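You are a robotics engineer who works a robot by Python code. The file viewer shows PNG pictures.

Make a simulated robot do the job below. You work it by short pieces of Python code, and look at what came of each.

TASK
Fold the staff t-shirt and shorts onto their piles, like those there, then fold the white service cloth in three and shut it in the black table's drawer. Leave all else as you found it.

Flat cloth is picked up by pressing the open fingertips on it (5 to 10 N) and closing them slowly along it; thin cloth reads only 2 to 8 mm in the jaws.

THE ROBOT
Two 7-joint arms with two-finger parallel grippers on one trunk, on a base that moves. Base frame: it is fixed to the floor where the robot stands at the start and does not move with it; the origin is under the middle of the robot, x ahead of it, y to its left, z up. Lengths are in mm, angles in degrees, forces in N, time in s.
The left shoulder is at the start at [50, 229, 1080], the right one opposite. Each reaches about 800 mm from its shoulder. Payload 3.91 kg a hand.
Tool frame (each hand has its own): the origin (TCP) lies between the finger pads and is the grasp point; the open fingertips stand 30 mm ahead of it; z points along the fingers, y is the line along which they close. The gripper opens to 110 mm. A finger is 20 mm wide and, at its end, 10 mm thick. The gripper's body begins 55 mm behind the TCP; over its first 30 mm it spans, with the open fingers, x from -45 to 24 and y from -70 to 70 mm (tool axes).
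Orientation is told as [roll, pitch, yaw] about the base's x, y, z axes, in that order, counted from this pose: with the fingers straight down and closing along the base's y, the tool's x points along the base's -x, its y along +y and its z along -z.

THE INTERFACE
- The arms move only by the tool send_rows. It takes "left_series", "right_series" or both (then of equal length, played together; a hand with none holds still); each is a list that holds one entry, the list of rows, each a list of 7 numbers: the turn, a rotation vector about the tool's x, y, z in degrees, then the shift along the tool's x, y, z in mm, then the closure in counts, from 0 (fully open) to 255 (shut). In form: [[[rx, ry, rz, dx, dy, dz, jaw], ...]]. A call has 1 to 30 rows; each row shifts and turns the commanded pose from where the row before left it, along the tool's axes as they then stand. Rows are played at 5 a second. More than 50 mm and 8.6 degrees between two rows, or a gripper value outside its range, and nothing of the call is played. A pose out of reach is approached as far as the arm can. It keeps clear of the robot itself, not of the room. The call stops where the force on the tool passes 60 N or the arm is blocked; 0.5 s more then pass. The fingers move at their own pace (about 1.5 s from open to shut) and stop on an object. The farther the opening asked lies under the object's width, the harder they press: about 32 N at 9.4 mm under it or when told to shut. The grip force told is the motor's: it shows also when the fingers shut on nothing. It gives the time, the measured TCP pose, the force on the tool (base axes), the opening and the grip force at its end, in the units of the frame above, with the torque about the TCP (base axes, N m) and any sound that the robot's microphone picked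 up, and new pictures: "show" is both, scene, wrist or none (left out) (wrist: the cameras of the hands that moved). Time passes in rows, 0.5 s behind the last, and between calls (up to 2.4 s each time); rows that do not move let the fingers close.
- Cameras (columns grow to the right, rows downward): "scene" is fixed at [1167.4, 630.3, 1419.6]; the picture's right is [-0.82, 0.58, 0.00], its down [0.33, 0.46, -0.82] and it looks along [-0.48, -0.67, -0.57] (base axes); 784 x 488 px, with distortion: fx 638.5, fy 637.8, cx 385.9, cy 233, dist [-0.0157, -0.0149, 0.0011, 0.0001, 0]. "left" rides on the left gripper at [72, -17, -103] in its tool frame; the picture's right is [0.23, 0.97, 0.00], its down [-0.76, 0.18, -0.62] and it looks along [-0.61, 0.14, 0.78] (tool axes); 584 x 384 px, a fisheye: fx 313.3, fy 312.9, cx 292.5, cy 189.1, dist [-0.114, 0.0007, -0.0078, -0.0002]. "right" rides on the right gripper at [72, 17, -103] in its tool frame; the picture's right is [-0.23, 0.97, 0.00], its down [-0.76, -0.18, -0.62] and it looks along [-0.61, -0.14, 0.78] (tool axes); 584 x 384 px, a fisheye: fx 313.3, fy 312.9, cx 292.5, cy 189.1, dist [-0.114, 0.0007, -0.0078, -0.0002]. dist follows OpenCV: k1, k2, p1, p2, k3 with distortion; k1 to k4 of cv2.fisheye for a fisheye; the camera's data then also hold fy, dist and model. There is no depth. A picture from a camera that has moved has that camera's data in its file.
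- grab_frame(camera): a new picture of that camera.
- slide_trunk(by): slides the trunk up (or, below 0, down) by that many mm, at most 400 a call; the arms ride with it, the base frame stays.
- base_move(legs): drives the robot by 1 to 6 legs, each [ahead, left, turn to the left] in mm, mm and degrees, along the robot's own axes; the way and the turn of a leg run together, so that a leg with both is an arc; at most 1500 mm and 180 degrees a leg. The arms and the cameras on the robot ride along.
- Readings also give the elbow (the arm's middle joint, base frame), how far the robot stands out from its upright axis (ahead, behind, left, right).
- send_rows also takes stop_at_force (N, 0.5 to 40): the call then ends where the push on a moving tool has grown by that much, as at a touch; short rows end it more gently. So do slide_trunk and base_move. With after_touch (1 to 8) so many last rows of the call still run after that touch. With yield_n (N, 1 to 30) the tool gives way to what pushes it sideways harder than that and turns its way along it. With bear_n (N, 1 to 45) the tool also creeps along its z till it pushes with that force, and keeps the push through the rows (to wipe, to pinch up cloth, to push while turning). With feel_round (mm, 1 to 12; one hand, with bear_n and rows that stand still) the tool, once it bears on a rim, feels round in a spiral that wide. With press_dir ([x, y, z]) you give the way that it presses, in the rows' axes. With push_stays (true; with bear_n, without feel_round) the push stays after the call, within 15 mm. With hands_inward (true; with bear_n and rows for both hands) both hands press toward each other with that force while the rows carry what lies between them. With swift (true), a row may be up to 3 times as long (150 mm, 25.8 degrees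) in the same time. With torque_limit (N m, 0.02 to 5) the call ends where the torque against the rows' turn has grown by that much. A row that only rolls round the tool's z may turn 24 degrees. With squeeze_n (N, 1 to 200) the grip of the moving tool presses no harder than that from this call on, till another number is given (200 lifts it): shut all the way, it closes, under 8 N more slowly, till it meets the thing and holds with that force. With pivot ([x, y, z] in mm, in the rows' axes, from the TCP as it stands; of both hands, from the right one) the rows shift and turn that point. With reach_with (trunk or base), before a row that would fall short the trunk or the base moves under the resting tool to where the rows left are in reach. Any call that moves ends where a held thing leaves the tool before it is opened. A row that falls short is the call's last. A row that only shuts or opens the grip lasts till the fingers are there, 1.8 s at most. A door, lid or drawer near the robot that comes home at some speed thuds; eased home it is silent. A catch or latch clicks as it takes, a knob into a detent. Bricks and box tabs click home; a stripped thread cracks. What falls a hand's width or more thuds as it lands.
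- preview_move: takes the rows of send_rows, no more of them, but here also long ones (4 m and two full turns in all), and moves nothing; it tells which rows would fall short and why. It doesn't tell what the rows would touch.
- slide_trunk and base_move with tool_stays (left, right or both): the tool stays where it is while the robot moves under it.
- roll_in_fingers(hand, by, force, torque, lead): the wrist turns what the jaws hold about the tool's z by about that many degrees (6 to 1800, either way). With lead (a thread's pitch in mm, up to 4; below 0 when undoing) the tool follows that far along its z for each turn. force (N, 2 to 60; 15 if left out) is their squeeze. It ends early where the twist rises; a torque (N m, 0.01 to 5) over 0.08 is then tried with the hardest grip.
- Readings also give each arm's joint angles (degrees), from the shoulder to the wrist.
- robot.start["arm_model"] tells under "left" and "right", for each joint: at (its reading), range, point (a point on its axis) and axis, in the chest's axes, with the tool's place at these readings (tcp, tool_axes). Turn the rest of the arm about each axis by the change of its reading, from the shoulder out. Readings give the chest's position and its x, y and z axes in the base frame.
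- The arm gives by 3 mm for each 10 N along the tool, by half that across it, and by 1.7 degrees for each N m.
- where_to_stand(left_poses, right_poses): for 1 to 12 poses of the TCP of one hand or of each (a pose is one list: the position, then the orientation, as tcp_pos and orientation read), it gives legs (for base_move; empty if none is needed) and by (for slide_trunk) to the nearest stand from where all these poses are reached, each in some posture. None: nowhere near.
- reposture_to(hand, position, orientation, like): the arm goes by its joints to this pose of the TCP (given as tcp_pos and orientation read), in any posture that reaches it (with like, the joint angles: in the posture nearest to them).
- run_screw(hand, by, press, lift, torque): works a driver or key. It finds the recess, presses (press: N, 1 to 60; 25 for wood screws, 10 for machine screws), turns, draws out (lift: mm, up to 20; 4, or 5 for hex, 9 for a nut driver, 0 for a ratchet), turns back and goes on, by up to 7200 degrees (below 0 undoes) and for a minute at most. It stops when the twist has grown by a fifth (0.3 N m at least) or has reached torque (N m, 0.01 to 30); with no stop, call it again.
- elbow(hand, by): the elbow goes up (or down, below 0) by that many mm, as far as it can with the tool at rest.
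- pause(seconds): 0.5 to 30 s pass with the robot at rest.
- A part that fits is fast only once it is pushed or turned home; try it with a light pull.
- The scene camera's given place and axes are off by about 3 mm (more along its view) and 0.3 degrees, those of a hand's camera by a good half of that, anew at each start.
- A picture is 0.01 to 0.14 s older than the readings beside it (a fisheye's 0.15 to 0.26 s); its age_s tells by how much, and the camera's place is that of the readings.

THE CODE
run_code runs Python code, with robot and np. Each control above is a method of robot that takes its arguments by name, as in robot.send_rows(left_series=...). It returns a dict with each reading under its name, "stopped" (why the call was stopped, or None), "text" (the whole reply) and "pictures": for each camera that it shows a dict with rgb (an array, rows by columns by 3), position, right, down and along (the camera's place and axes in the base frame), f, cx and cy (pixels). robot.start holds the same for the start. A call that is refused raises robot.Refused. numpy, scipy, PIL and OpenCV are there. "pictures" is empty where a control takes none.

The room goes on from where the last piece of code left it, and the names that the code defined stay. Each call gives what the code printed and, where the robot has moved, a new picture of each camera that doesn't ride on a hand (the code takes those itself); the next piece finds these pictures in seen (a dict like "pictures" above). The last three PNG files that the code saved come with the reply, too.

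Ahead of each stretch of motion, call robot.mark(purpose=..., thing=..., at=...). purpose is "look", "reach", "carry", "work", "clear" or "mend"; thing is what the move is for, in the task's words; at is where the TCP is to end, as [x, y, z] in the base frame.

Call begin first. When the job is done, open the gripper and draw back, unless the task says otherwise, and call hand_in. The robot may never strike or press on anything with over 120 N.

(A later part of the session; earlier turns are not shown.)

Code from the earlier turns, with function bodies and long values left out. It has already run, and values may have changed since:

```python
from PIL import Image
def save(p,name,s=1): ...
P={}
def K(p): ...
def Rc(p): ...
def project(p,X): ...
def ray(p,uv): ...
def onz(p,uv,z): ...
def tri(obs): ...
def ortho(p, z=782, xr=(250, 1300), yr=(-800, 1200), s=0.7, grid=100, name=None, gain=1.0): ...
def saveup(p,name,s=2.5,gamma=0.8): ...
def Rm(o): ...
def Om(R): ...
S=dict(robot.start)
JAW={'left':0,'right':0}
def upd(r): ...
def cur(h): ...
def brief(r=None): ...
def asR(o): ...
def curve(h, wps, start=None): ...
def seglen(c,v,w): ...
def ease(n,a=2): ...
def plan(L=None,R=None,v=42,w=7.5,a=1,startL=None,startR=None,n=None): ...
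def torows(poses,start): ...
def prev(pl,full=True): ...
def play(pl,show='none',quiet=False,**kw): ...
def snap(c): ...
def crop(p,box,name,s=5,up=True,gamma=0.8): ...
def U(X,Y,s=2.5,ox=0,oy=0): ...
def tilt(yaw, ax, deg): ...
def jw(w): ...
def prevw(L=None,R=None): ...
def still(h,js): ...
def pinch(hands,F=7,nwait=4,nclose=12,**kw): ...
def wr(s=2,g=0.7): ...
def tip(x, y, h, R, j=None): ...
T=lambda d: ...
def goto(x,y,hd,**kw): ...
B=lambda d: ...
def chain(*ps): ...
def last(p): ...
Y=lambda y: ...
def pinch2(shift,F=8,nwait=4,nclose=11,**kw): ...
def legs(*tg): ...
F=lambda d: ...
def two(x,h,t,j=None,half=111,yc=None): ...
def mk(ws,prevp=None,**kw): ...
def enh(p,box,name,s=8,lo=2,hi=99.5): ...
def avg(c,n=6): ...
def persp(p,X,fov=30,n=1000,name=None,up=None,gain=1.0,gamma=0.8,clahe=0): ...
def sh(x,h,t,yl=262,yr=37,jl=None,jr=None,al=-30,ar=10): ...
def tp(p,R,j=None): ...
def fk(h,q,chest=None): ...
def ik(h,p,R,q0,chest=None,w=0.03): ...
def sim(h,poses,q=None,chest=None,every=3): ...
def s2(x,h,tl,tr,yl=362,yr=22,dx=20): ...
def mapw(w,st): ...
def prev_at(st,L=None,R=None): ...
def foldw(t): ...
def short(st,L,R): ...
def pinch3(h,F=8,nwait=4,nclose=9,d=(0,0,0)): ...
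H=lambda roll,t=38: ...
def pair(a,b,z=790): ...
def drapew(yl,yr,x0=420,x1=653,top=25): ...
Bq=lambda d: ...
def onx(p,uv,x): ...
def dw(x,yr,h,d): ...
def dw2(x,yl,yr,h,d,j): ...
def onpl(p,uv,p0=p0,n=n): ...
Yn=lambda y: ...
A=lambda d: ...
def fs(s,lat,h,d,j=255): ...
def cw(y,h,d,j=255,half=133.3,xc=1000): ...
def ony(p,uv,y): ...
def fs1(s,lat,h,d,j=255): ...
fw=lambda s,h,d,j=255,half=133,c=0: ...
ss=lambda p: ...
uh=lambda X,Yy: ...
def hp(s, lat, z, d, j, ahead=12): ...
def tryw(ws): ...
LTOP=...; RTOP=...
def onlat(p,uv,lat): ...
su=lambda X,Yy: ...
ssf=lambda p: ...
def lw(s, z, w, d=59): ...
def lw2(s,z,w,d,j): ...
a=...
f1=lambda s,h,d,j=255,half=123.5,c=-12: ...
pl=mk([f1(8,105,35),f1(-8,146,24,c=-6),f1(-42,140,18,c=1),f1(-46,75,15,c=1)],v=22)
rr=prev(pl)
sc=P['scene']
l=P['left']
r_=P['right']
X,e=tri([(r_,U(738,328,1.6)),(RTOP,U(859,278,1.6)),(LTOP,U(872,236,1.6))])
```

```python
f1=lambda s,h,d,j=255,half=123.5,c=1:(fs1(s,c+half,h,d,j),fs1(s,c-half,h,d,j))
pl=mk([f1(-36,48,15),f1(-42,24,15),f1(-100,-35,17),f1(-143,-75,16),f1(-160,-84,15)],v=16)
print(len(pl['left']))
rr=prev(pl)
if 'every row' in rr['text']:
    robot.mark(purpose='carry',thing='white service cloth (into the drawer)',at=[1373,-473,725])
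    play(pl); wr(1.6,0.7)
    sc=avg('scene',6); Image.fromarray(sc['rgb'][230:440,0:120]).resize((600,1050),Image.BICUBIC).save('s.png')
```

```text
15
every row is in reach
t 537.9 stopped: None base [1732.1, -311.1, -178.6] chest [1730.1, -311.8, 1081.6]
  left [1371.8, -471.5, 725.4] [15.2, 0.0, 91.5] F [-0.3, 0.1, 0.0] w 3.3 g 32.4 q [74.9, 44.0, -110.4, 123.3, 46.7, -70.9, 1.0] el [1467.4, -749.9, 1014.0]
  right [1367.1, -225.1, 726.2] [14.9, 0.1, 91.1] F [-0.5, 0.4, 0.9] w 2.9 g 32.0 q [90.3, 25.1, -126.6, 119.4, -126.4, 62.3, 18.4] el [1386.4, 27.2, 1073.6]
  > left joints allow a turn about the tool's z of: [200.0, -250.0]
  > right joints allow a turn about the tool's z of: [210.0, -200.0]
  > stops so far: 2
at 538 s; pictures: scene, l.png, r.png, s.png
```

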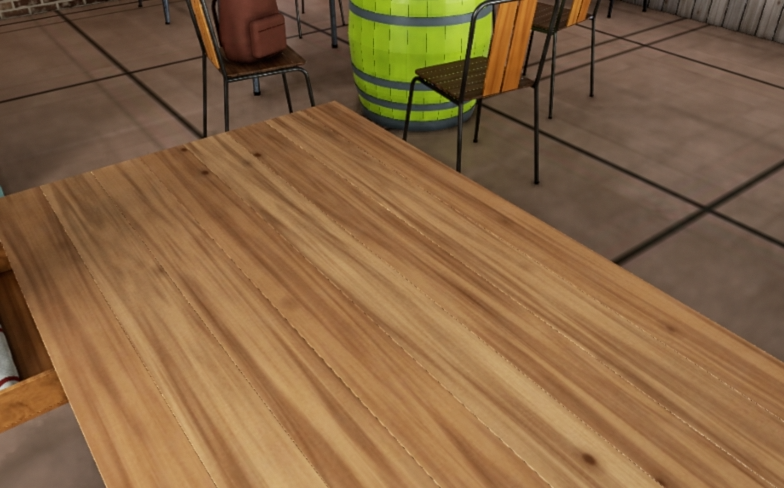

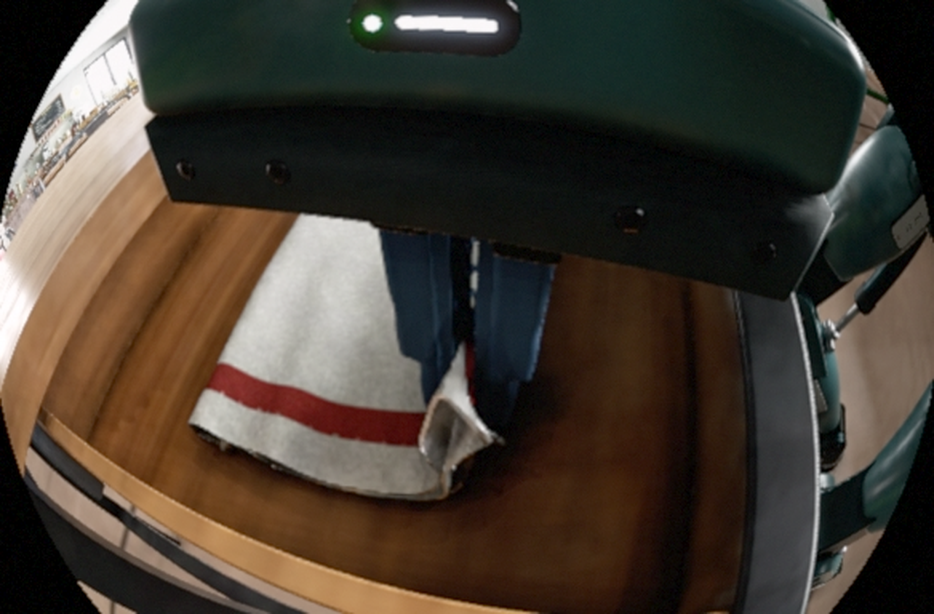

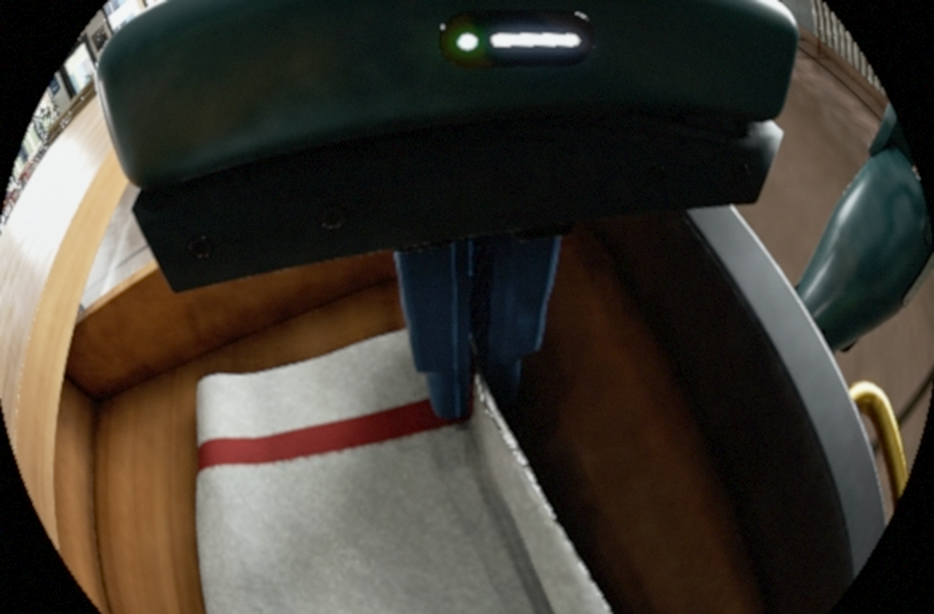

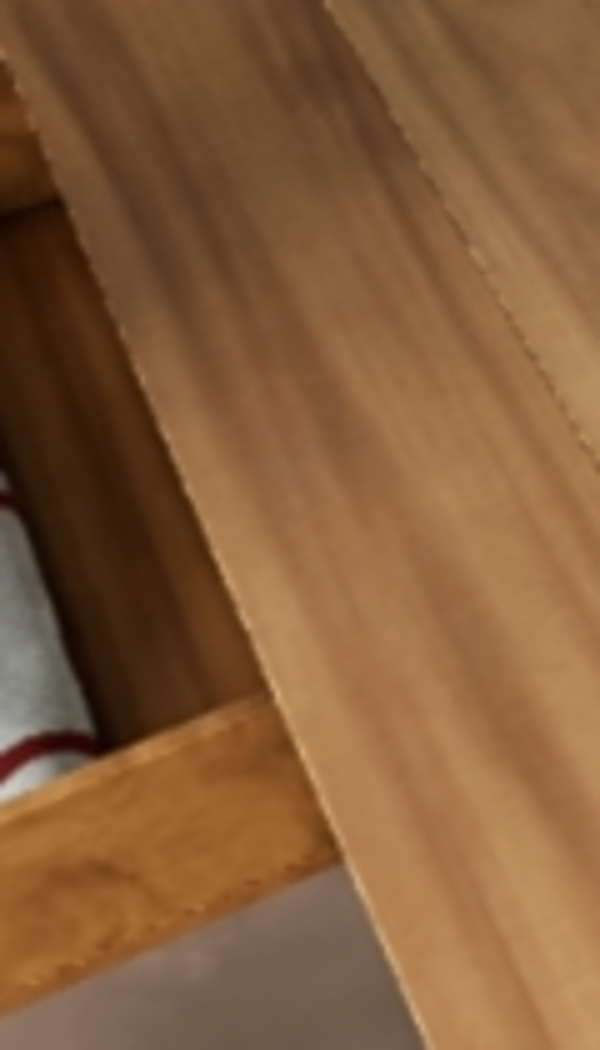

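```python
j=jw(22)
p1=mk([f1(-162,-82,15,j)],n=3)
p2=mk([f1(-175,-78,14,j),f1(-185,-60,14,j),f1(-192,-35,14,j),f1(-185,10,12,jw(26)),f1(-170,75,8,jw(29))],p1,v=20)
pl=chain(p1,p2); print(len(p2['left']))
rr=prev(pl)
if 'every row' in rr['text']:
    robot.mark(purpose='clear',thing='white service cloth (in the drawer)',at=[1380,-473,885])
    play(pl); l=avg('left',6); r_=avg('right',6); saveup(l,'l.png',1.6,0.7); saveup(r_,'r.png',1.6,0.7)
    Image.fromarray(np.concatenate([np.array(ortho(q,z=688,xr=(1180,1460),yr=(-570,-140),s=1.9,grid=50,gain=1.3)) for q in (l,r_)],1)).save('o.png')
```

```text
10
every row is in reach
t 541.1 stopped: None base [1732.1, -311.1, -178.6] chest [1730.8, -311.4, 1085.2]
  left [1379.5, -473.8, 883.7] [8.1, 0.0, 91.3] F [-0.3, -0.2, 0.2] w 28.3 g 0.1 q [93.2, 48.5, -96.3, 131.0, 81.0, -84.6, -7.0] el [1476.6, -763.7, 1094.5]
  right [1374.0, -228.2, 884.6] [8.0, -0.2, 91.7] F [0.2, 0.1, 0.8] w 28.5 g 0.0 q [109.0, 31.8, -112.0, 126.2, -91.9, 71.6, 2.6] el [1409.2, 57.3, 1167.8]
  > left joints allow a turn about the tool's z of: [160.0, -180.0]
  > right joints allow a turn about the tool's z of: [170.0, -170.0]
  > stops so far: 2
at 541 s; pictures: scene, l.png, r.png, o.png
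```

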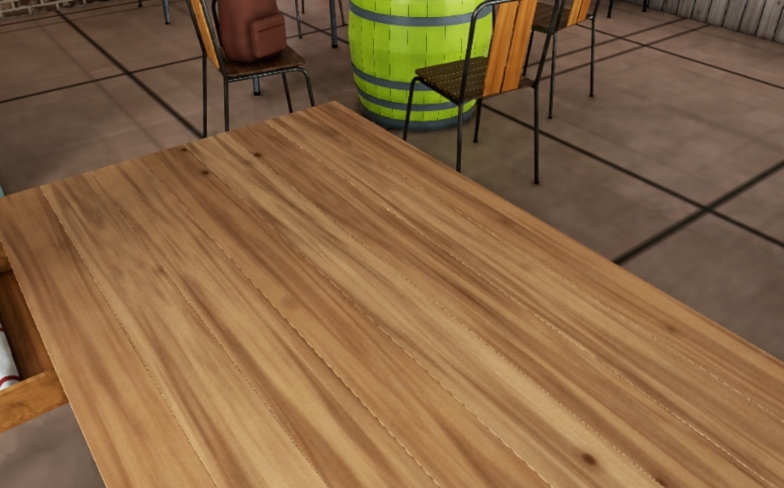

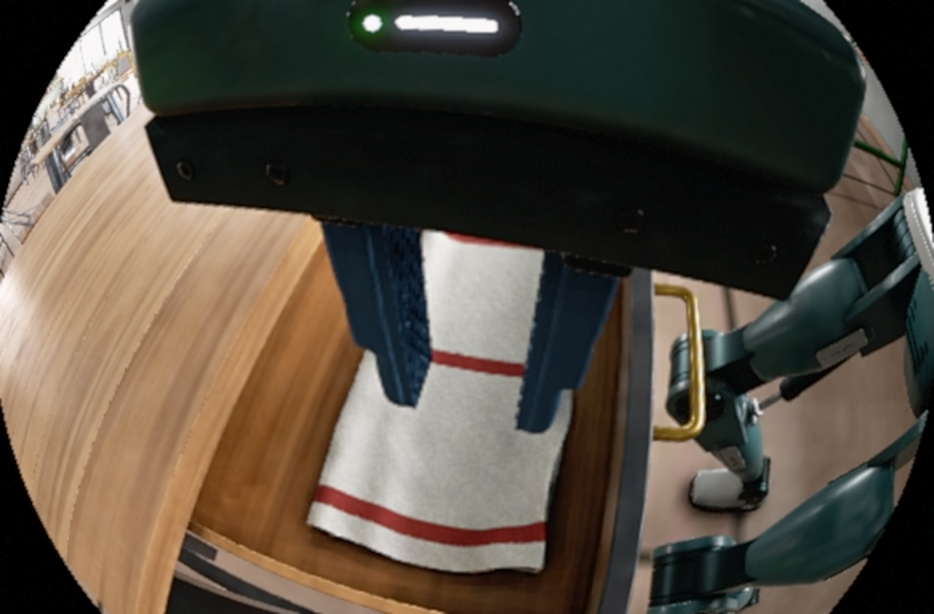

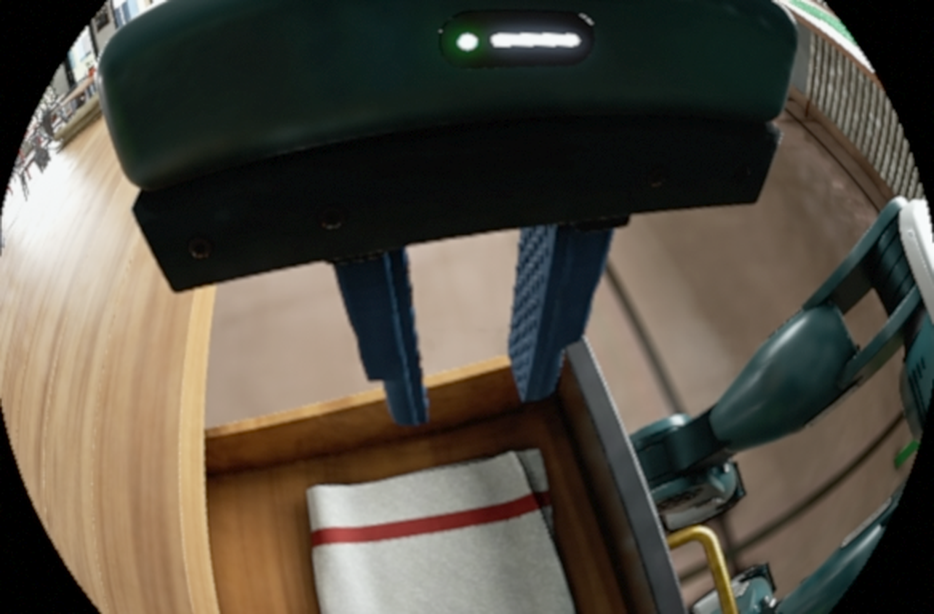

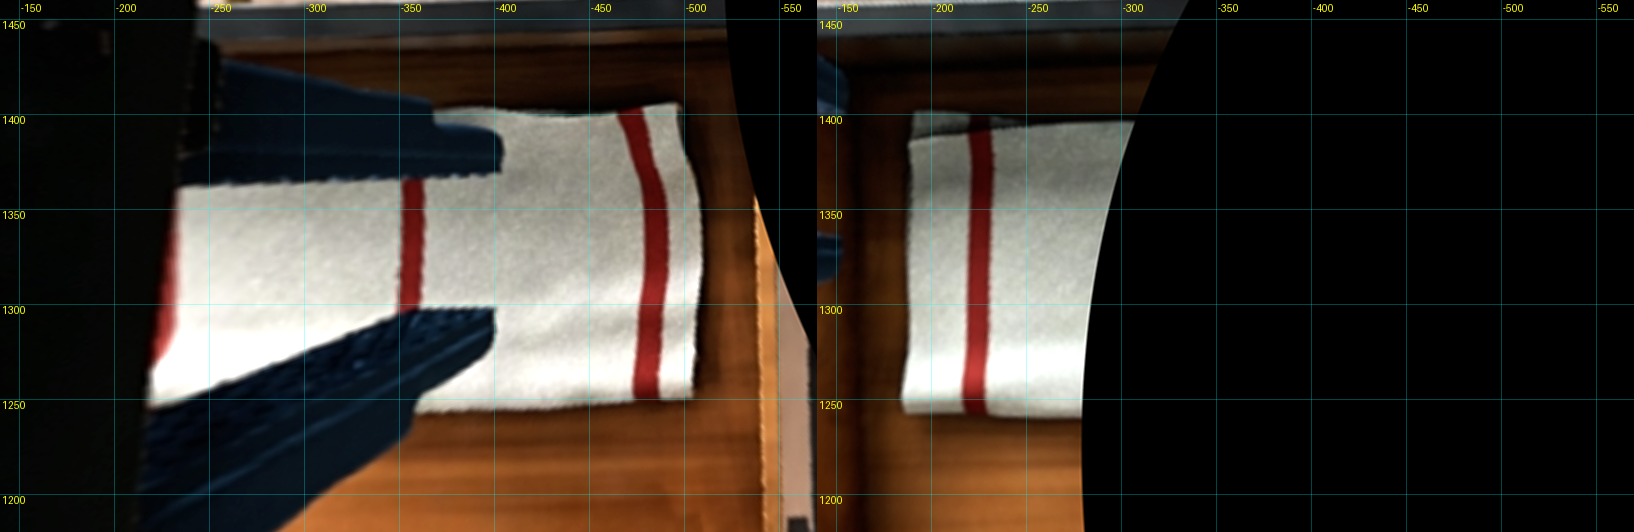

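```python
print(cur('left'),cur('right'))
print(hp(-279,28,775,3,jw(29)))
```

```text
(array([1379.5, -473.8,  883.7]), array([[ 0. , -1. , -0.1],
       [-1. , -0. , -0. ],
       [ 0. ,  0.1, -1. ]])) (array([1374. , -228.2,  884.6]), array([[ 0. , -1. , -0.1],
       [-1. , -0. , -0. ],
       [-0. ,  0.1, -1. ]]))
(array([1482.3, -373.7,  787. ]), array([[ 0. , -1. , -0.1],
       [-1. , -0. , -0. ],
       [ 0. ,  0.1, -1. ]]), 187.77272727272725)
at 541 s; pictures: none, as the robot has not moved
```

```python
snap('scene'); saveup(P['scene'],'s.png',2,0.7); wr()
print(ssf(cur('left')[0]) if 'ssf' in globals() else None, ss(cur('right')[0]))
brief()
```

```text
(-174.3, 125.4, 103.7) (-175, -120, 105)
t 541.1 stopped: None base [1732.1, -311.1, -178.6] chest [1730.8, -311.4, 1085.2]
  left [1379.5, -473.8, 883.7] [8.1, 0.0, 91.3] F [-0.3, -0.2, 0.2] w 28.3 g 0.1 q [93.2, 48.5, -96.3, 131.0, 81.0, -84.6, -7.0] el [1476.6, -763.7, 1094.5]
  right [1374.0, -228.2, 884.6] [8.0, -0.2, 91.7] F [0.2, 0.1, 0.8] w 28.5 g 0.0 q [109.0, 31.8, -112.0, 126.2, -91.9, 71.6, 2.6] el [1409.2, 57.3, 1167.8]
  > left joints allow a turn about the tool's z of: [160.0, -180.0]
  > right joints allow a turn about the tool's z of: [170.0, -170.0]
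  > stops so far: 2
at 541 s; pictures: s.png, l.png, r.png
```

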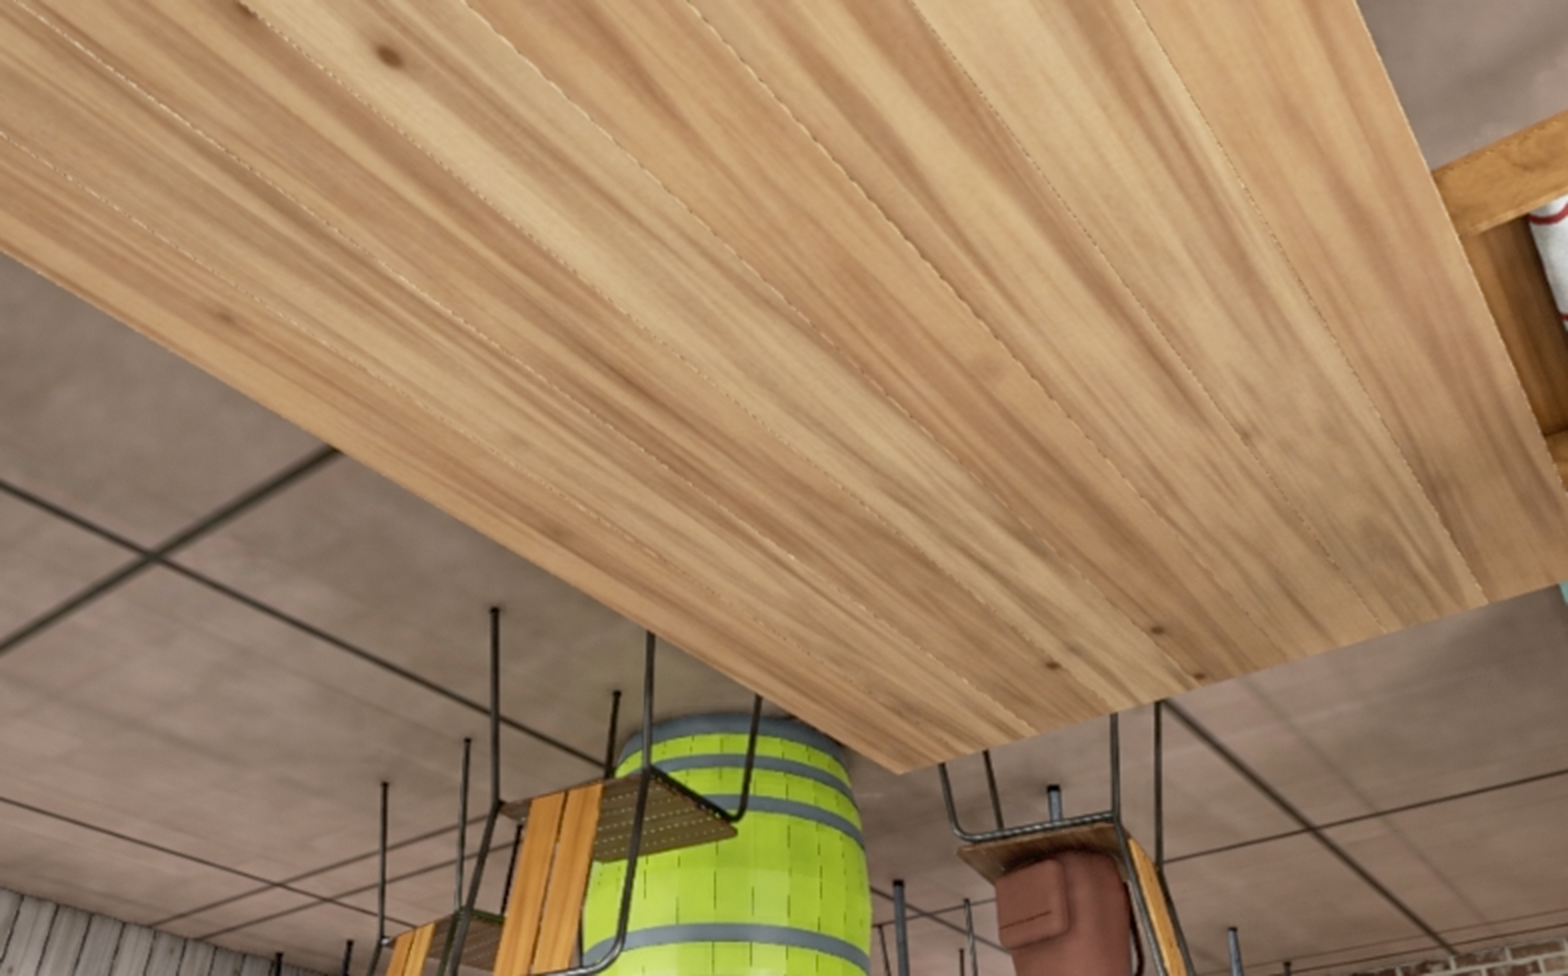

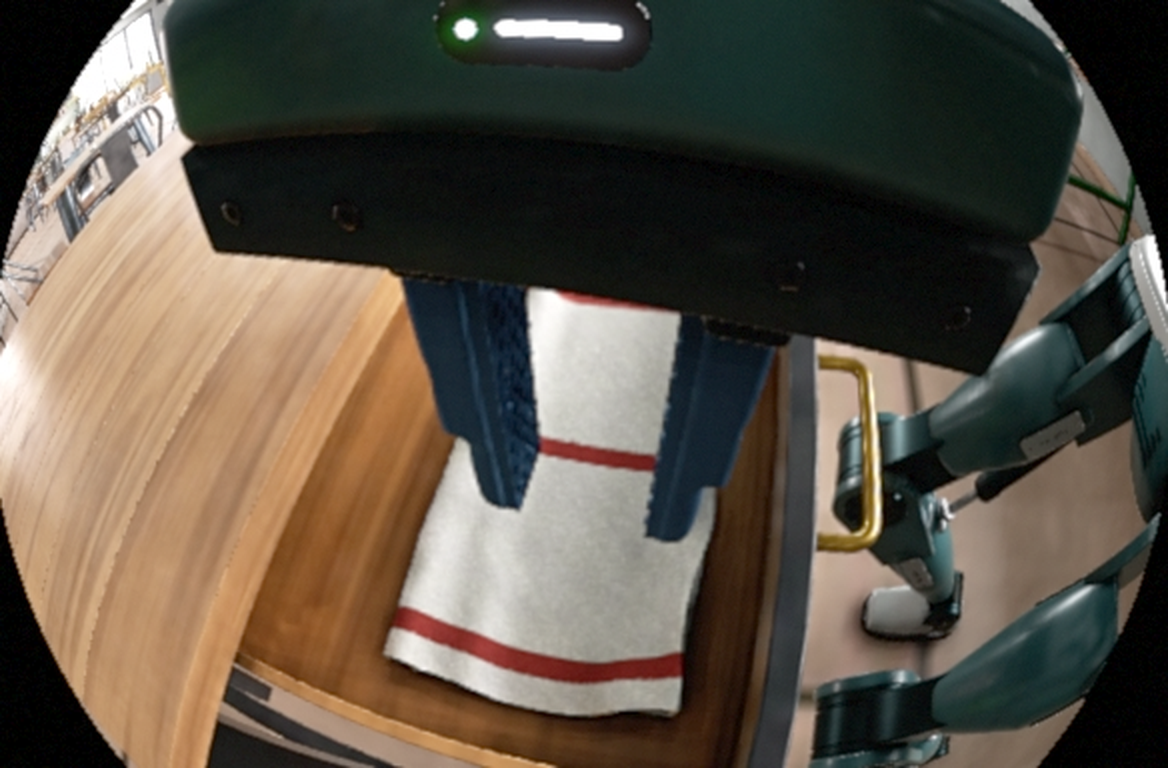

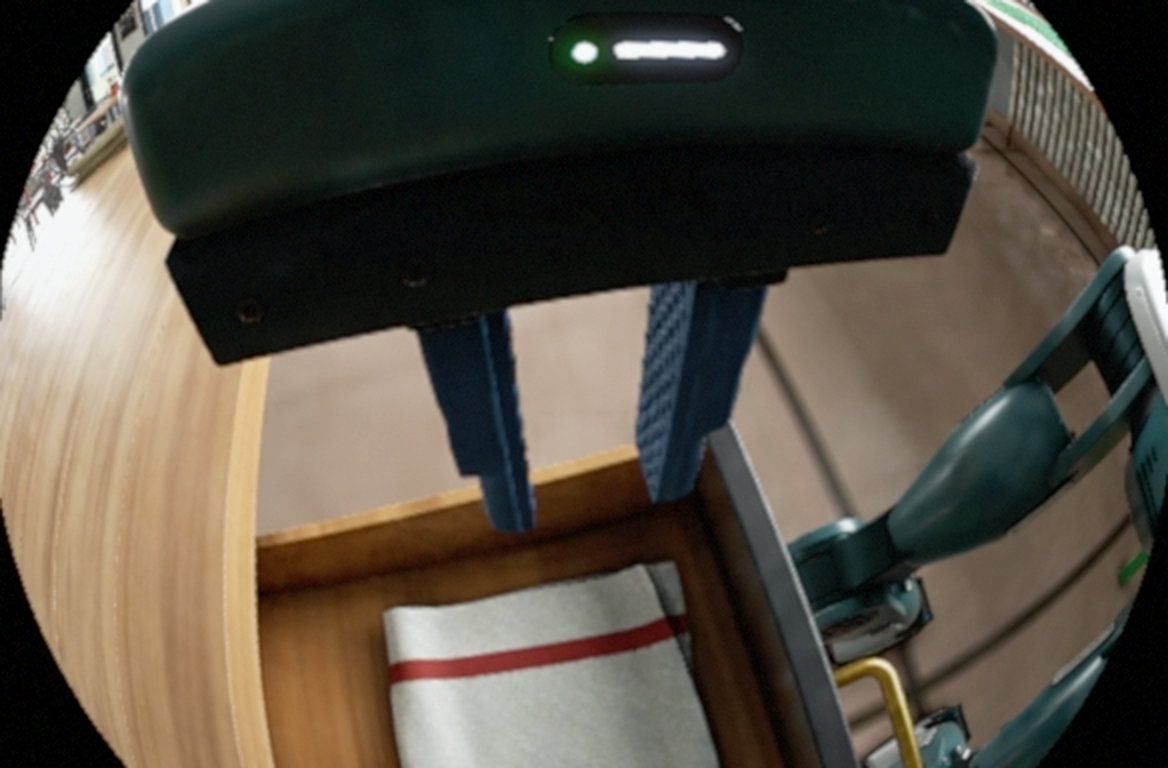

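```python
import inspect
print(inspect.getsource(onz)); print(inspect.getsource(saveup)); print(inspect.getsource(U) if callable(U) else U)
a=plan(L=[hp(-250,60,830,4,jw(29)),hp(-279,28,770,2,jw(29)),hp(-279,28,713.5,2,jw(29))],
       R=[fs1(-175,-180,105,8,jw(45)),fs1(-175,-235,130,8,jw(80)),fs1(-175,-260,140,8,0)],v=36)
print(len(a['left']))
rr=prev(a)
b=plan(L=[hp(-190,28,713.5,11,255),hp(-100,28,713.5,22,255),hp(-26.5,28,713.5,30,255)],startL=a['left'][-1],v=25)
b['right']=[a['right'][-1]]*len(b['left'])
rr=prev(chain(a,b))
```

```text
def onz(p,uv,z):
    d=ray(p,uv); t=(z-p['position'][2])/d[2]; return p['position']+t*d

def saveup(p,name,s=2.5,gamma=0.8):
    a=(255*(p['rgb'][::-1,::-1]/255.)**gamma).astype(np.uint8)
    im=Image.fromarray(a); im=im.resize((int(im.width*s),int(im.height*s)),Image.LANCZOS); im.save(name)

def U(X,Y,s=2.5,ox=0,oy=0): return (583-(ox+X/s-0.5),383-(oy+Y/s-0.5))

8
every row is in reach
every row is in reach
at 541 s; pictures: scene
```

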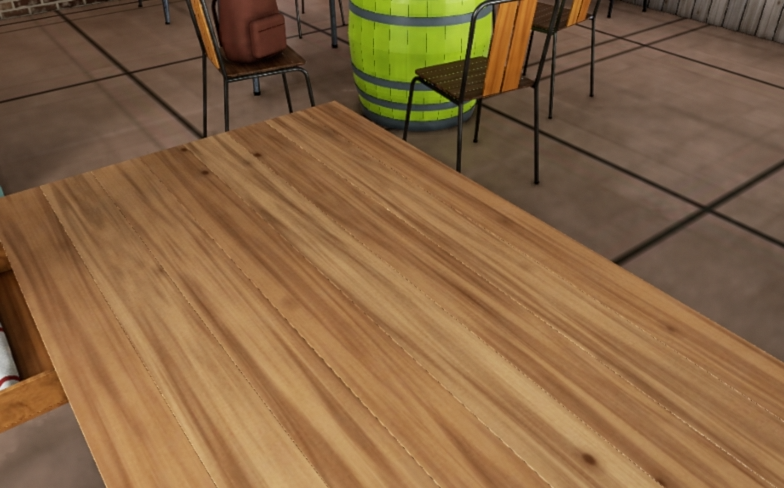

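```python
for c,pts in (('left',[(868,400),(872,460),(870,520)]),('right',[(895,700),(908,755)])):
    for X,Y in pts:
        p=onz(P[c],U(X,Y,2),713.5); print(c,ssf(p))
for w in a['left']: print(ssf(w[0]+30*w[1][:,2]), round(w[2]))
for w in a['right']: print(ssf(w[0]+30*w[1][:,2]), round(w[2]))
```

```text
left (-284.5, -30.6, -66.5)
left (-284.7, 10.7, -66.5)
left (-282.7, 47.5, -66.5)
right (-280.2, -38.2, -66.5)
right (-279.0, -5.0, -66.5)
(-185.1, 113.7, 70.9) 188
(-212.5, 91.9, 59.9) 188
(-235.6, 72.3, 44.3) 188
(-254.3, 54.3, 25.7) 188
(-271.6, 35.5, -1.6) 188
(-278.4, 28.0, -32.8) 188
(-278.4, 28.0, -66.4) 188
(-278.4, 28.0, -84.5) 188
(-172.0, -128.1, 79.1) 182
(-173.5, -145.6, 88.1) 170
(-174.5, -165.3, 97.9) 159
(-175.1, -187.3, 108.5) 139
(-175.1, -214.8, 121.1) 101
(-175.0, -237.8, 131.2) 63
(-175.0, -253.9, 137.7) 21
(-175.0, -260.0, 140.0) 0
at 541 s; pictures: none, as the robot has not moved
```

```python
a=plan(L=[hp(-250,60,830,4,jw(29)),hp(-280.5,28,770,2,jw(29)),hp(-280.5,28,713.5,2,jw(29))],
       R=[fs1(-175,-180,105,8,jw(45)),fs1(-175,-235,130,8,jw(80)),fs1(-175,-260,140,8,0)],v=30)
rr=prev(a)
if 'every row' in rr['text']:
    robot.mark(purpose='reach',thing="the black table's drawer handle",at=[float(x) for x in a['left'][-1][0]])
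    r=play(a); wr()
```

```text
every row is in reach
t 543.4 stopped: None base [1732.1, -311.2, -178.6] chest [1733.2, -311.5, 1083.5]
  left [1484.8, -372.6, 725.2] [2.0, -0.2, 91.3] F [1.1, -0.4, -0.4] w 28.3 g 0.1 q [72.9, 23.3, -112.5, 127.0, 57.2, -78.2, 20.8] el [1413.9, -654.5, 991.5]
  right [1373.7, -87.9, 949.6] [8.0, 0.2, 91.3] F [0.6, 0.1, 0.1] w 110.0 g 0.1 q [120.5, 63.7, -111.5, 132.8, -83.5, 82.4, -23.1] el [1533.6, 180.2, 1158.1]
  > left joints allow a turn about the tool's z of: [220.0, -190.0]
  > right joints allow a turn about the tool's z of: [190.0, -150.0]
  > stops so far: 2
at 543 s; pictures: scene, l.png, r.png
```

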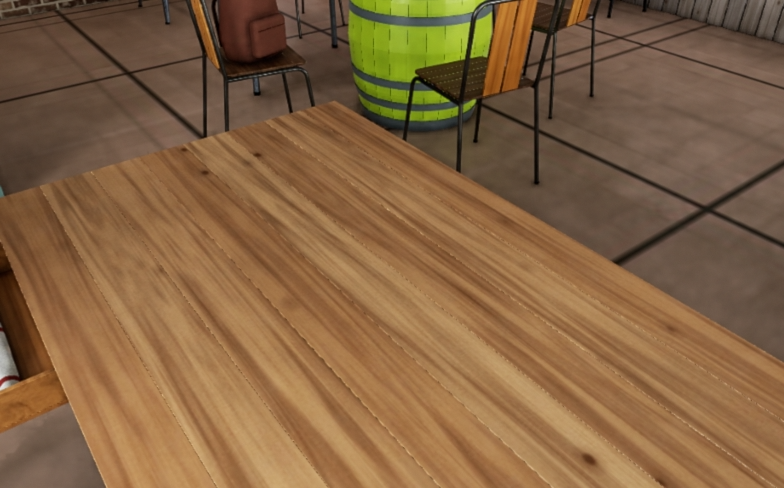

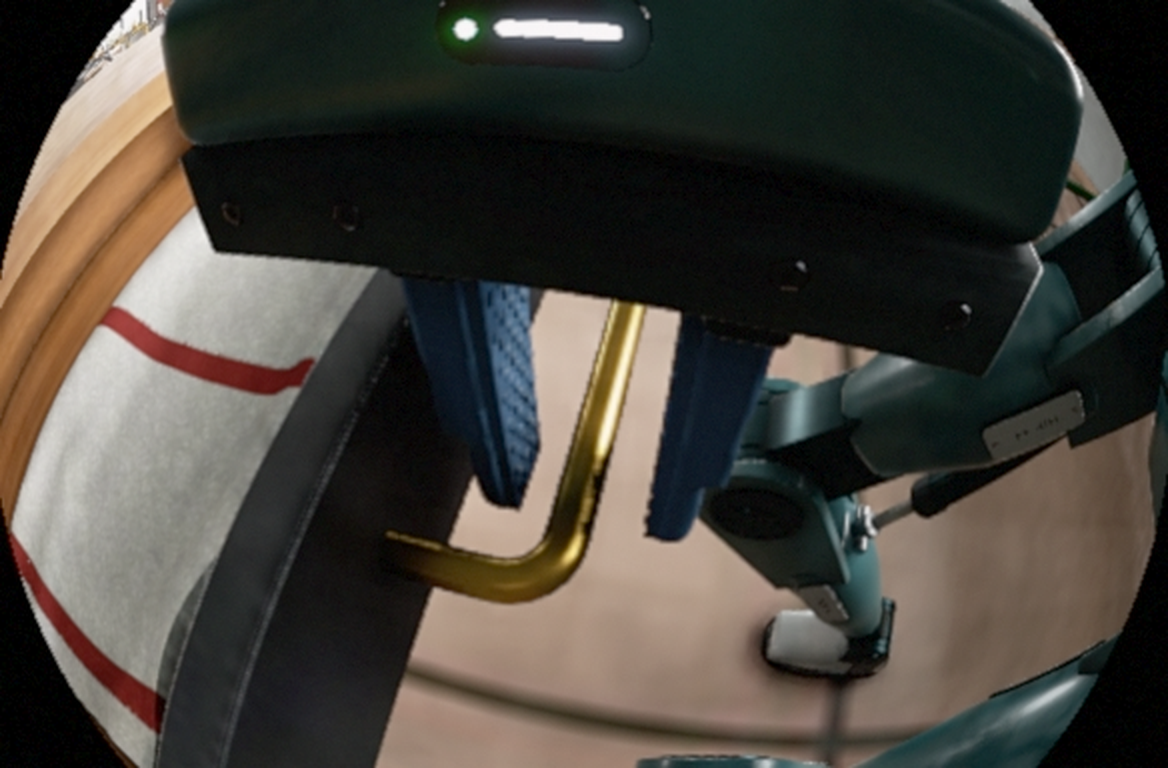

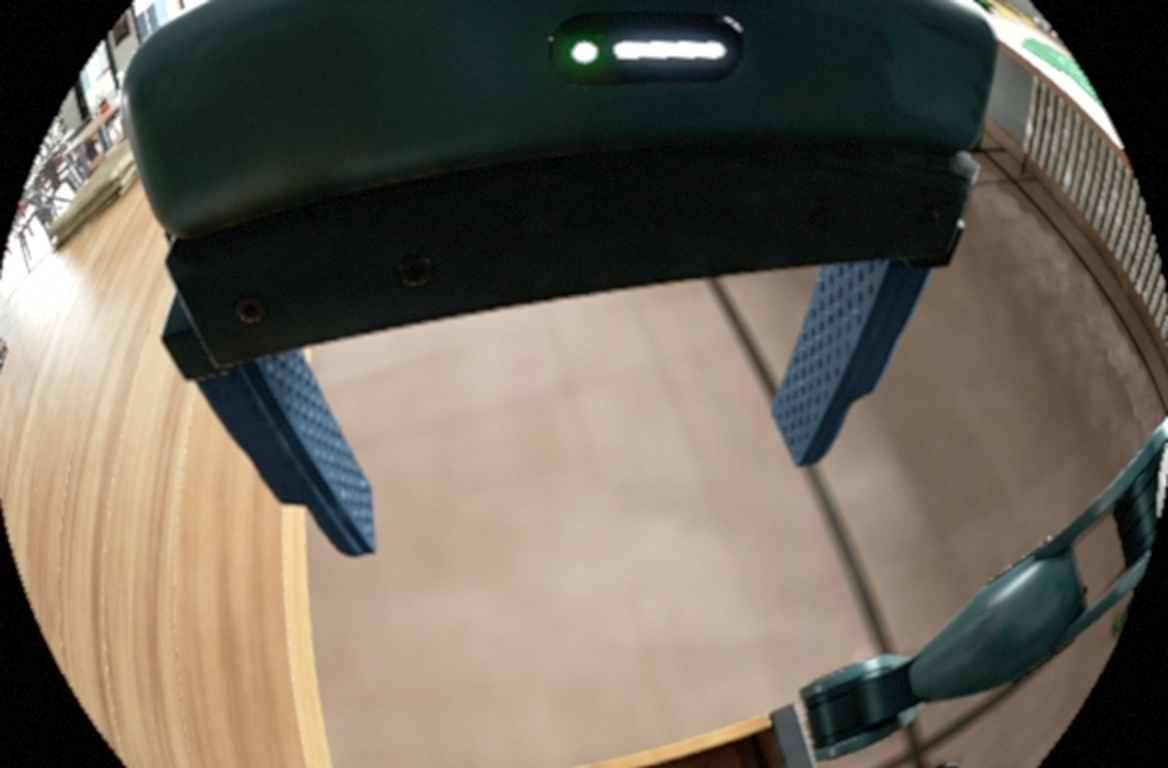

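```python
robot.mark(purpose='work',thing="shut the black table's drawer",at=[float(x) for x in hp(-26.5,28,713.5,30,255)[0]])
r=upd(robot.send_rows(left_series=[[[0,0,0,0,0,0,255]]],squeeze_n=200)); JAW['left']=255; brief(r)
b=plan(L=[hp(-190,28,713.5,11,255),hp(-100,28,713.5,22,255),hp(-48,28,713.5,28,255)],v=24)
print(len(b['left']))
rr=prev(b)
if 'every row' in rr['text'] and 7<S['left_gripper_width']<12:
    r=play(b,yield_n=12); wr()
    p,R=cur('left'); print(ssf(p+12*R[:,2]))
```

```text
t 544.1 stopped: None base [1732.1, -311.1, -178.6] chest [1733.1, -311.4, 1083.5]
  left [1484.4, -372.6, 725.2] [2.0, -0.1, 91.8] F [-1.3, -0.8, -0.1] w 10.0 g 31.8 q [72.8, 23.4, -112.4, 127.0, 57.2, -78.2, 21.1] el [1413.9, -654.5, 991.5]
  right [1373.0, -88.3, 949.9] [8.0, 0.2, 91.3] F [0.1, 0.0, 0.6] w 110.0 g 0.1 q [120.5, 63.5, -111.5, 132.7, -83.5, 82.4, -23.0] el [1531.5, 182.1, 1153.0]
  > left joints allow a turn about the tool's z of: [220.0, -190.0]
  > stops so far: 2
11
every row is in reach
t 546.7 stopped: None base [1732.1, -311.1, -178.6] chest [1733.2, -311.5, 1083.5]
  left [1256.4, -379.1, 723.4] [27.4, 0.0, 91.9] F [2.6, -1.8, -0.3] w 10.0 g 32.1 q [76.7, 22.1, -109.7, 99.2, 43.1, -67.6, 4.5] el [1402.9, -646.6, 1010.1]
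  right [1373.2, -88.3, 950.0] [8.0, 0.1, 91.3] F [-1.0, 0.0, 0.0] w 110.0 g 0.1 q [120.5, 63.5, -111.5, 132.7, -83.5, 82.4, -23.0] el [1531.5, 182.1, 1153.0]
  > left joints allow a turn about the tool's z of: [200.0, -230.0]
  > stops so far: 2
(-48.2, 27.6, -67.3)
at 547 s; pictures: scene, l.png, r.png
```

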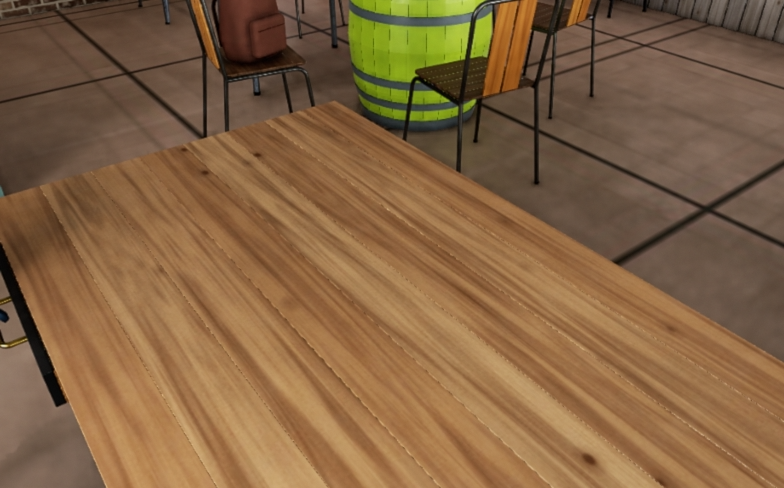

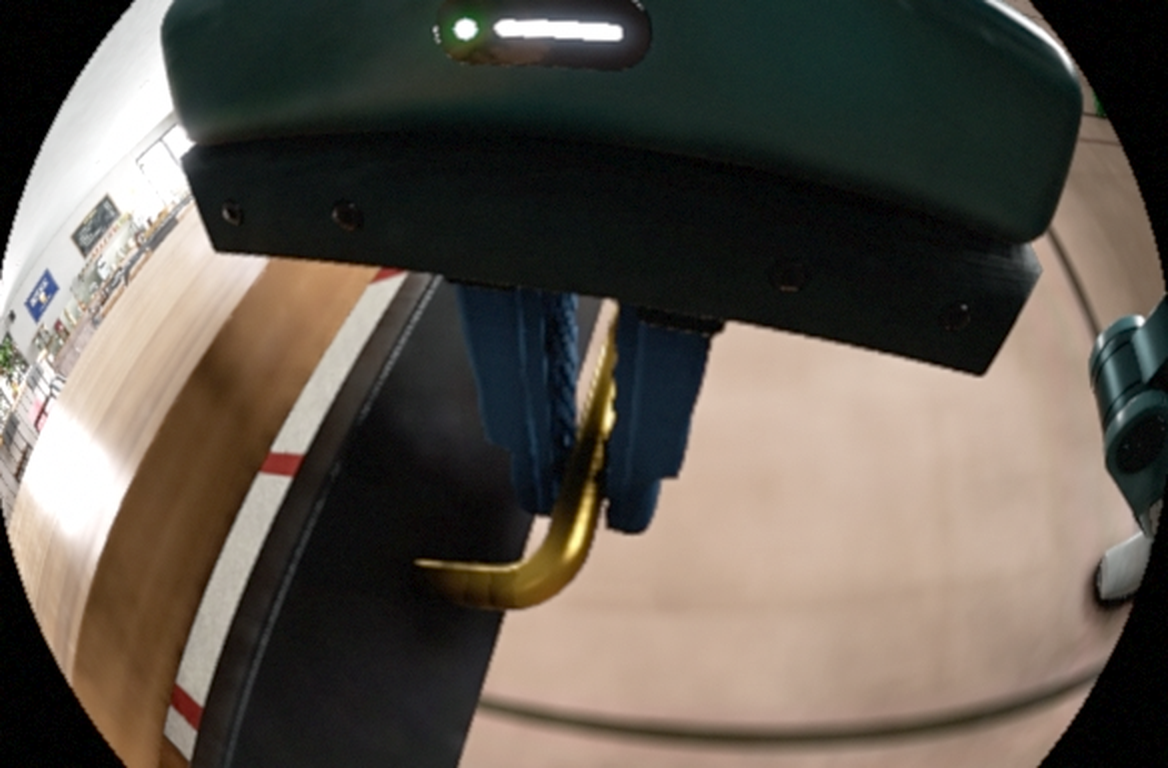

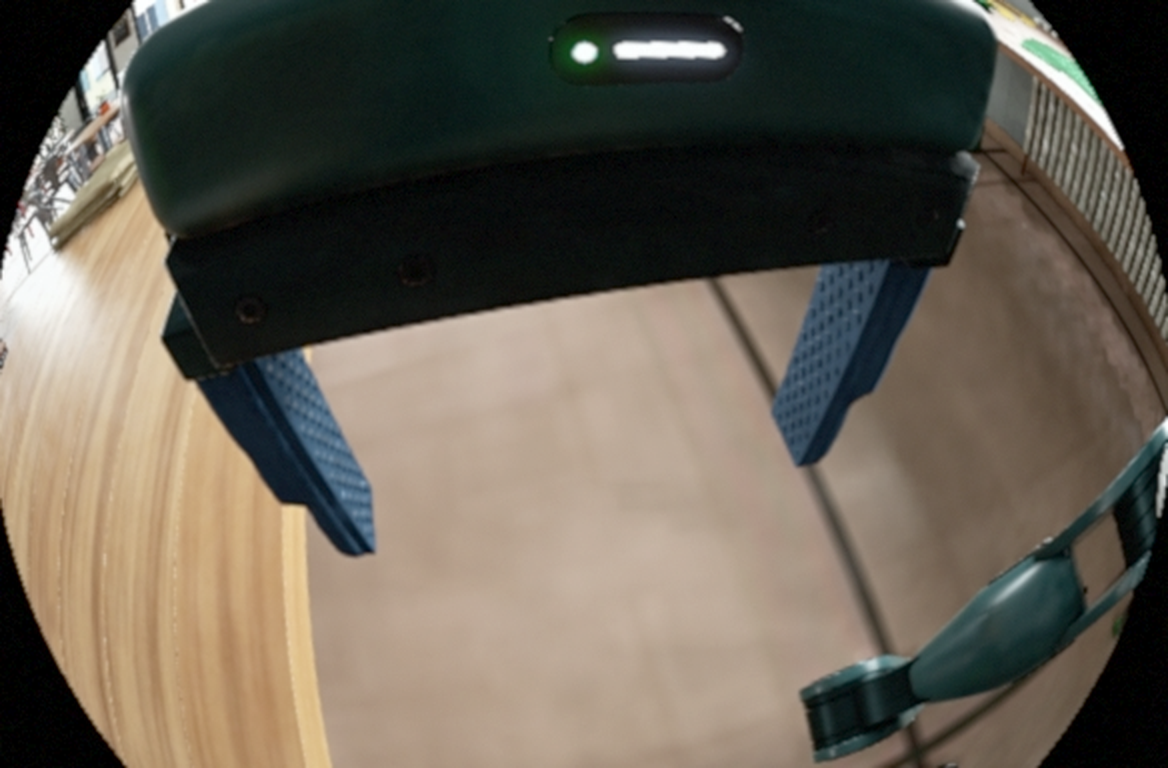

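```python
c=plan(L=[hp(-35,28,713,29.5,255),hp(-21.5,28,713,30.5,255)],n=7,a=0) if False else None
p0,R0=cur('left')
ws=[hp(s,27.8,713,d,255) for s,d in ((-43,28.3),(-38,29),(-33,29.6),(-29,30),(-26,30.2),(-24,30.3),(-22,30.3),(-20.5,30.3))]
c={'left':ws}
r=play(c,stop_at_force=12); wr()
p,R=cur('left'); print(ssf(p+12*R[:,2]))
```

```text
t 547.9 stopped: stopped in row 3 (left hand): the force on the tool changed by as much as was asked; the commanded pose now lies on the row's line, as far along as the tool got base [1732.2, -311.0, -178.6] chest [1733.2, -311.5, 1083.4]
  left [1256.3, -379.1, 723.3] [28.3, -0.4, 91.9] F [2.2, -2.9, 0.0] w 10.0 g 31.5 q [76.3, 22.4, -109.7, 99.7, 41.5, -67.7, 5.4] el [1405.4, -649.1, 1004.2]
  right [1373.3, -88.2, 950.0] [8.0, 0.1, 91.3] F [-1.0, 0.4, -0.3] w 110.0 g 0.0 q [120.5, 63.5, -111.5, 132.7, -83.5, 82.4, -23.1] el [1532.0, 183.4, 1155.7]
  > left joints allow a turn about the tool's z of: [200.0, -230.0]
  > stops so far: 2
  > stopped in row 3 (left hand): the force on the tool changed by as much as was asked; the commanded pose now lies on the row's line, as far along as the tool got
(-48.7, 33.0, -66.2)
at 548 s; pictures: scene, l.png, r.png
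```

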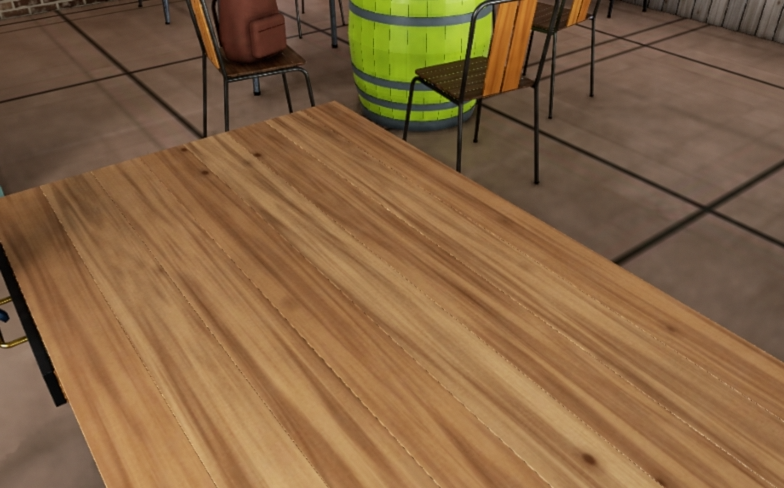

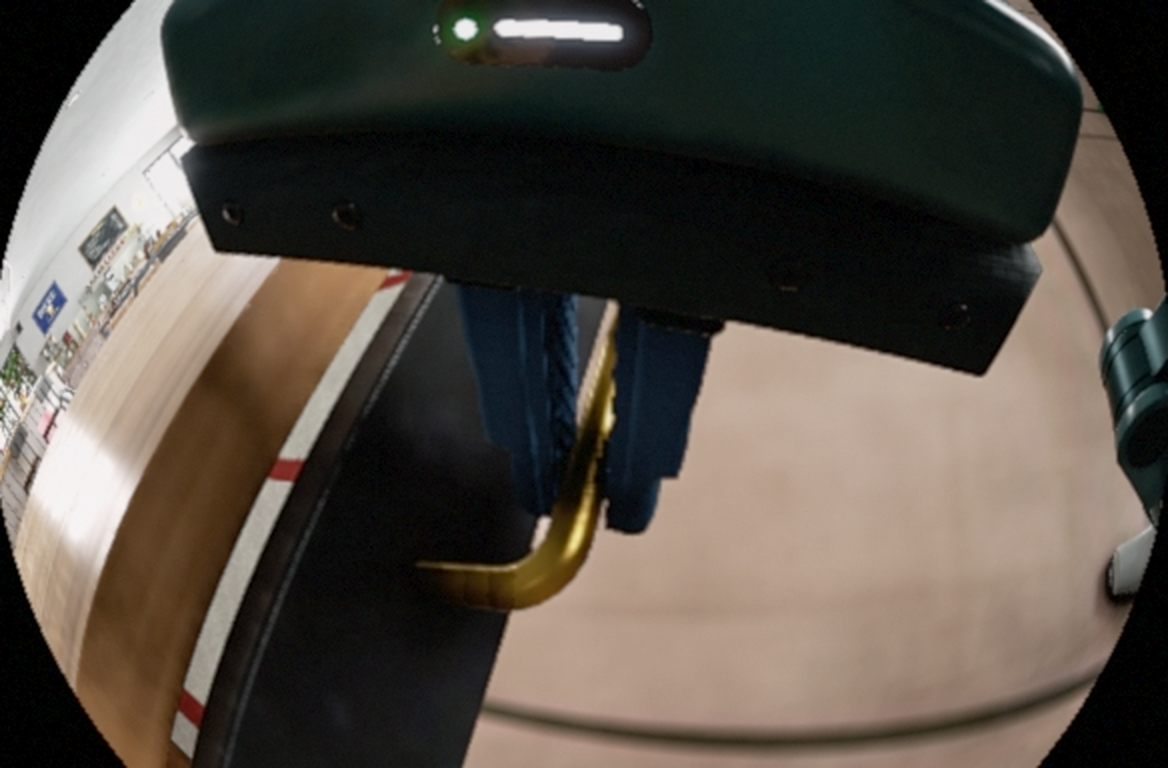

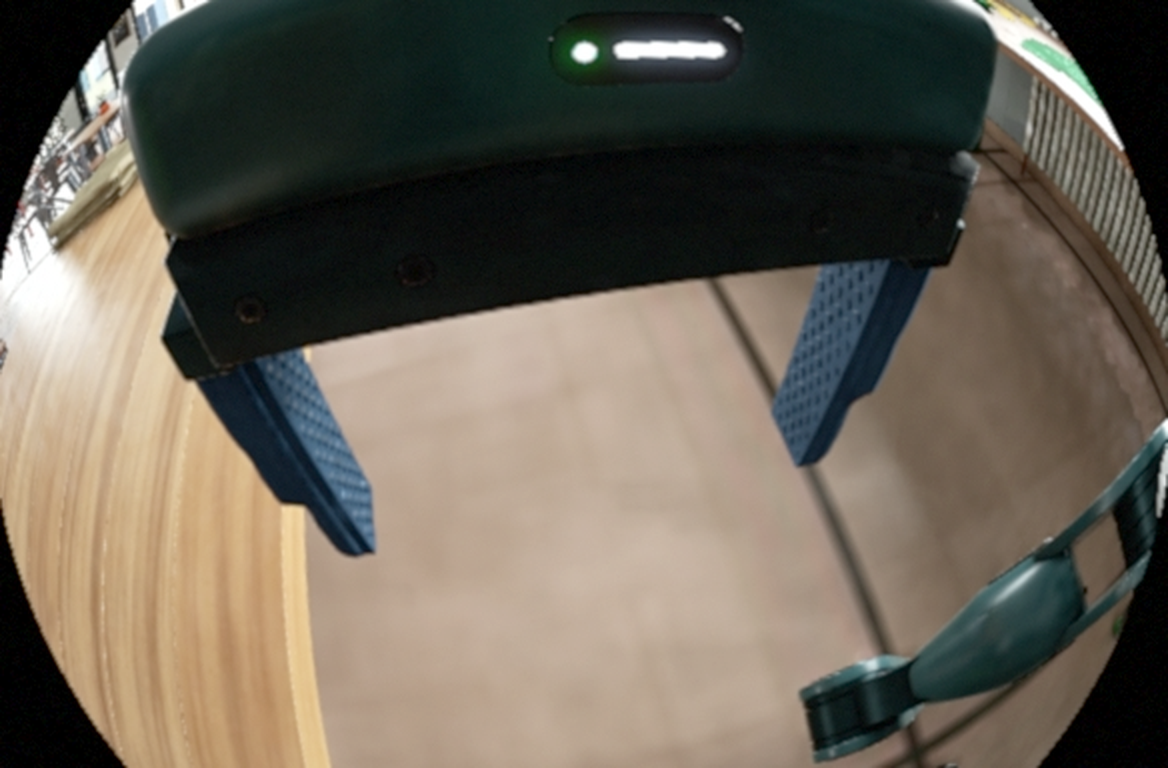

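```python
R0=np.diag([-1.,1.,-1.])
pp_,RR_=cur('left'); print(ssf(pp_+12*RR_[:,2]), RR_)
ws=[hp(s_,27.8,712.8,d_,255) for s_,d_ in ((-43,28.8),(-38,29.3),(-33,29.7),(-29,30),(-26,30.2),(-24,30.3),(-22,30.3),(-20.5,30.3))]
rows=torows(ws,cur('left'))
for x_ in rows: print(x_)
ok=abs(ssf(pp_+12*RR_[:,2])[1]-27.7)<1 and max(abs(x_[3]) for x_ in rows)<1
if ok:
    r=play({'left':ws},stop_at_force=12); wr()
    pp_,RR_=cur('left'); print(ssf(pp_+12*RR_[:,2]))
```

```text
(-47.9, 27.5, -67.3) [[ 0.  -0.9 -0.5]
 [-1.  -0.  -0. ]
 [-0.   0.5 -0.9]]
[-0.499, 0.16, 0.543, 0.254, 4.251, 2.269, 255]
[-0.5, -0.0, 0.0, 0.0, 4.277, 2.409, 255]
[-0.4, 0.0, -0.0, -0.0, 4.277, 2.447, 255]
[-0.3, 0.0, 0.0, -0.0, 3.412, 1.982, 255]
[-0.2, 0.0, 0.0, 0.0, 2.556, 1.5, 255]
[-0.1, -0.0, -0.0, 0.0, 1.708, 1.006, 255]
[0.0, 0.0, 0.0, -0.0, 1.727, 1.009, 255]
[0.0, 0.0, 0.0, 0.0, 1.295, 0.757, 255]
t 549.7 stopped: None base [1732.2, -311.2, -178.6] chest [1733.7, -311.6, 1083.5]
  left [1232.8, -380.5, 722.4] [29.7, 0.1, 91.9] F [9.8, -2.9, 0.4] w 10.0 g 31.9 q [76.4, 21.0, -109.2, 94.9, 41.8, -65.8, 2.7] el [1402.7, -640.9, 1006.0]
  right [1373.9, -87.3, 949.8] [8.0, 0.1, 91.3] F [0.2, -0.4, -0.1] w 110.0 g 0.1 q [120.5, 63.5, -111.5, 132.7, -83.5, 82.4, -23.0] el [1530.1, 180.9, 1154.5]
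  > left joints allow a turn about the tool's z of: [200.0, -230.0]
  > heard: thud
  > stops so far: 2
(-24.1, 28.4, -68.0)
at 550 s; pictures: scene, l.png, r.png
```

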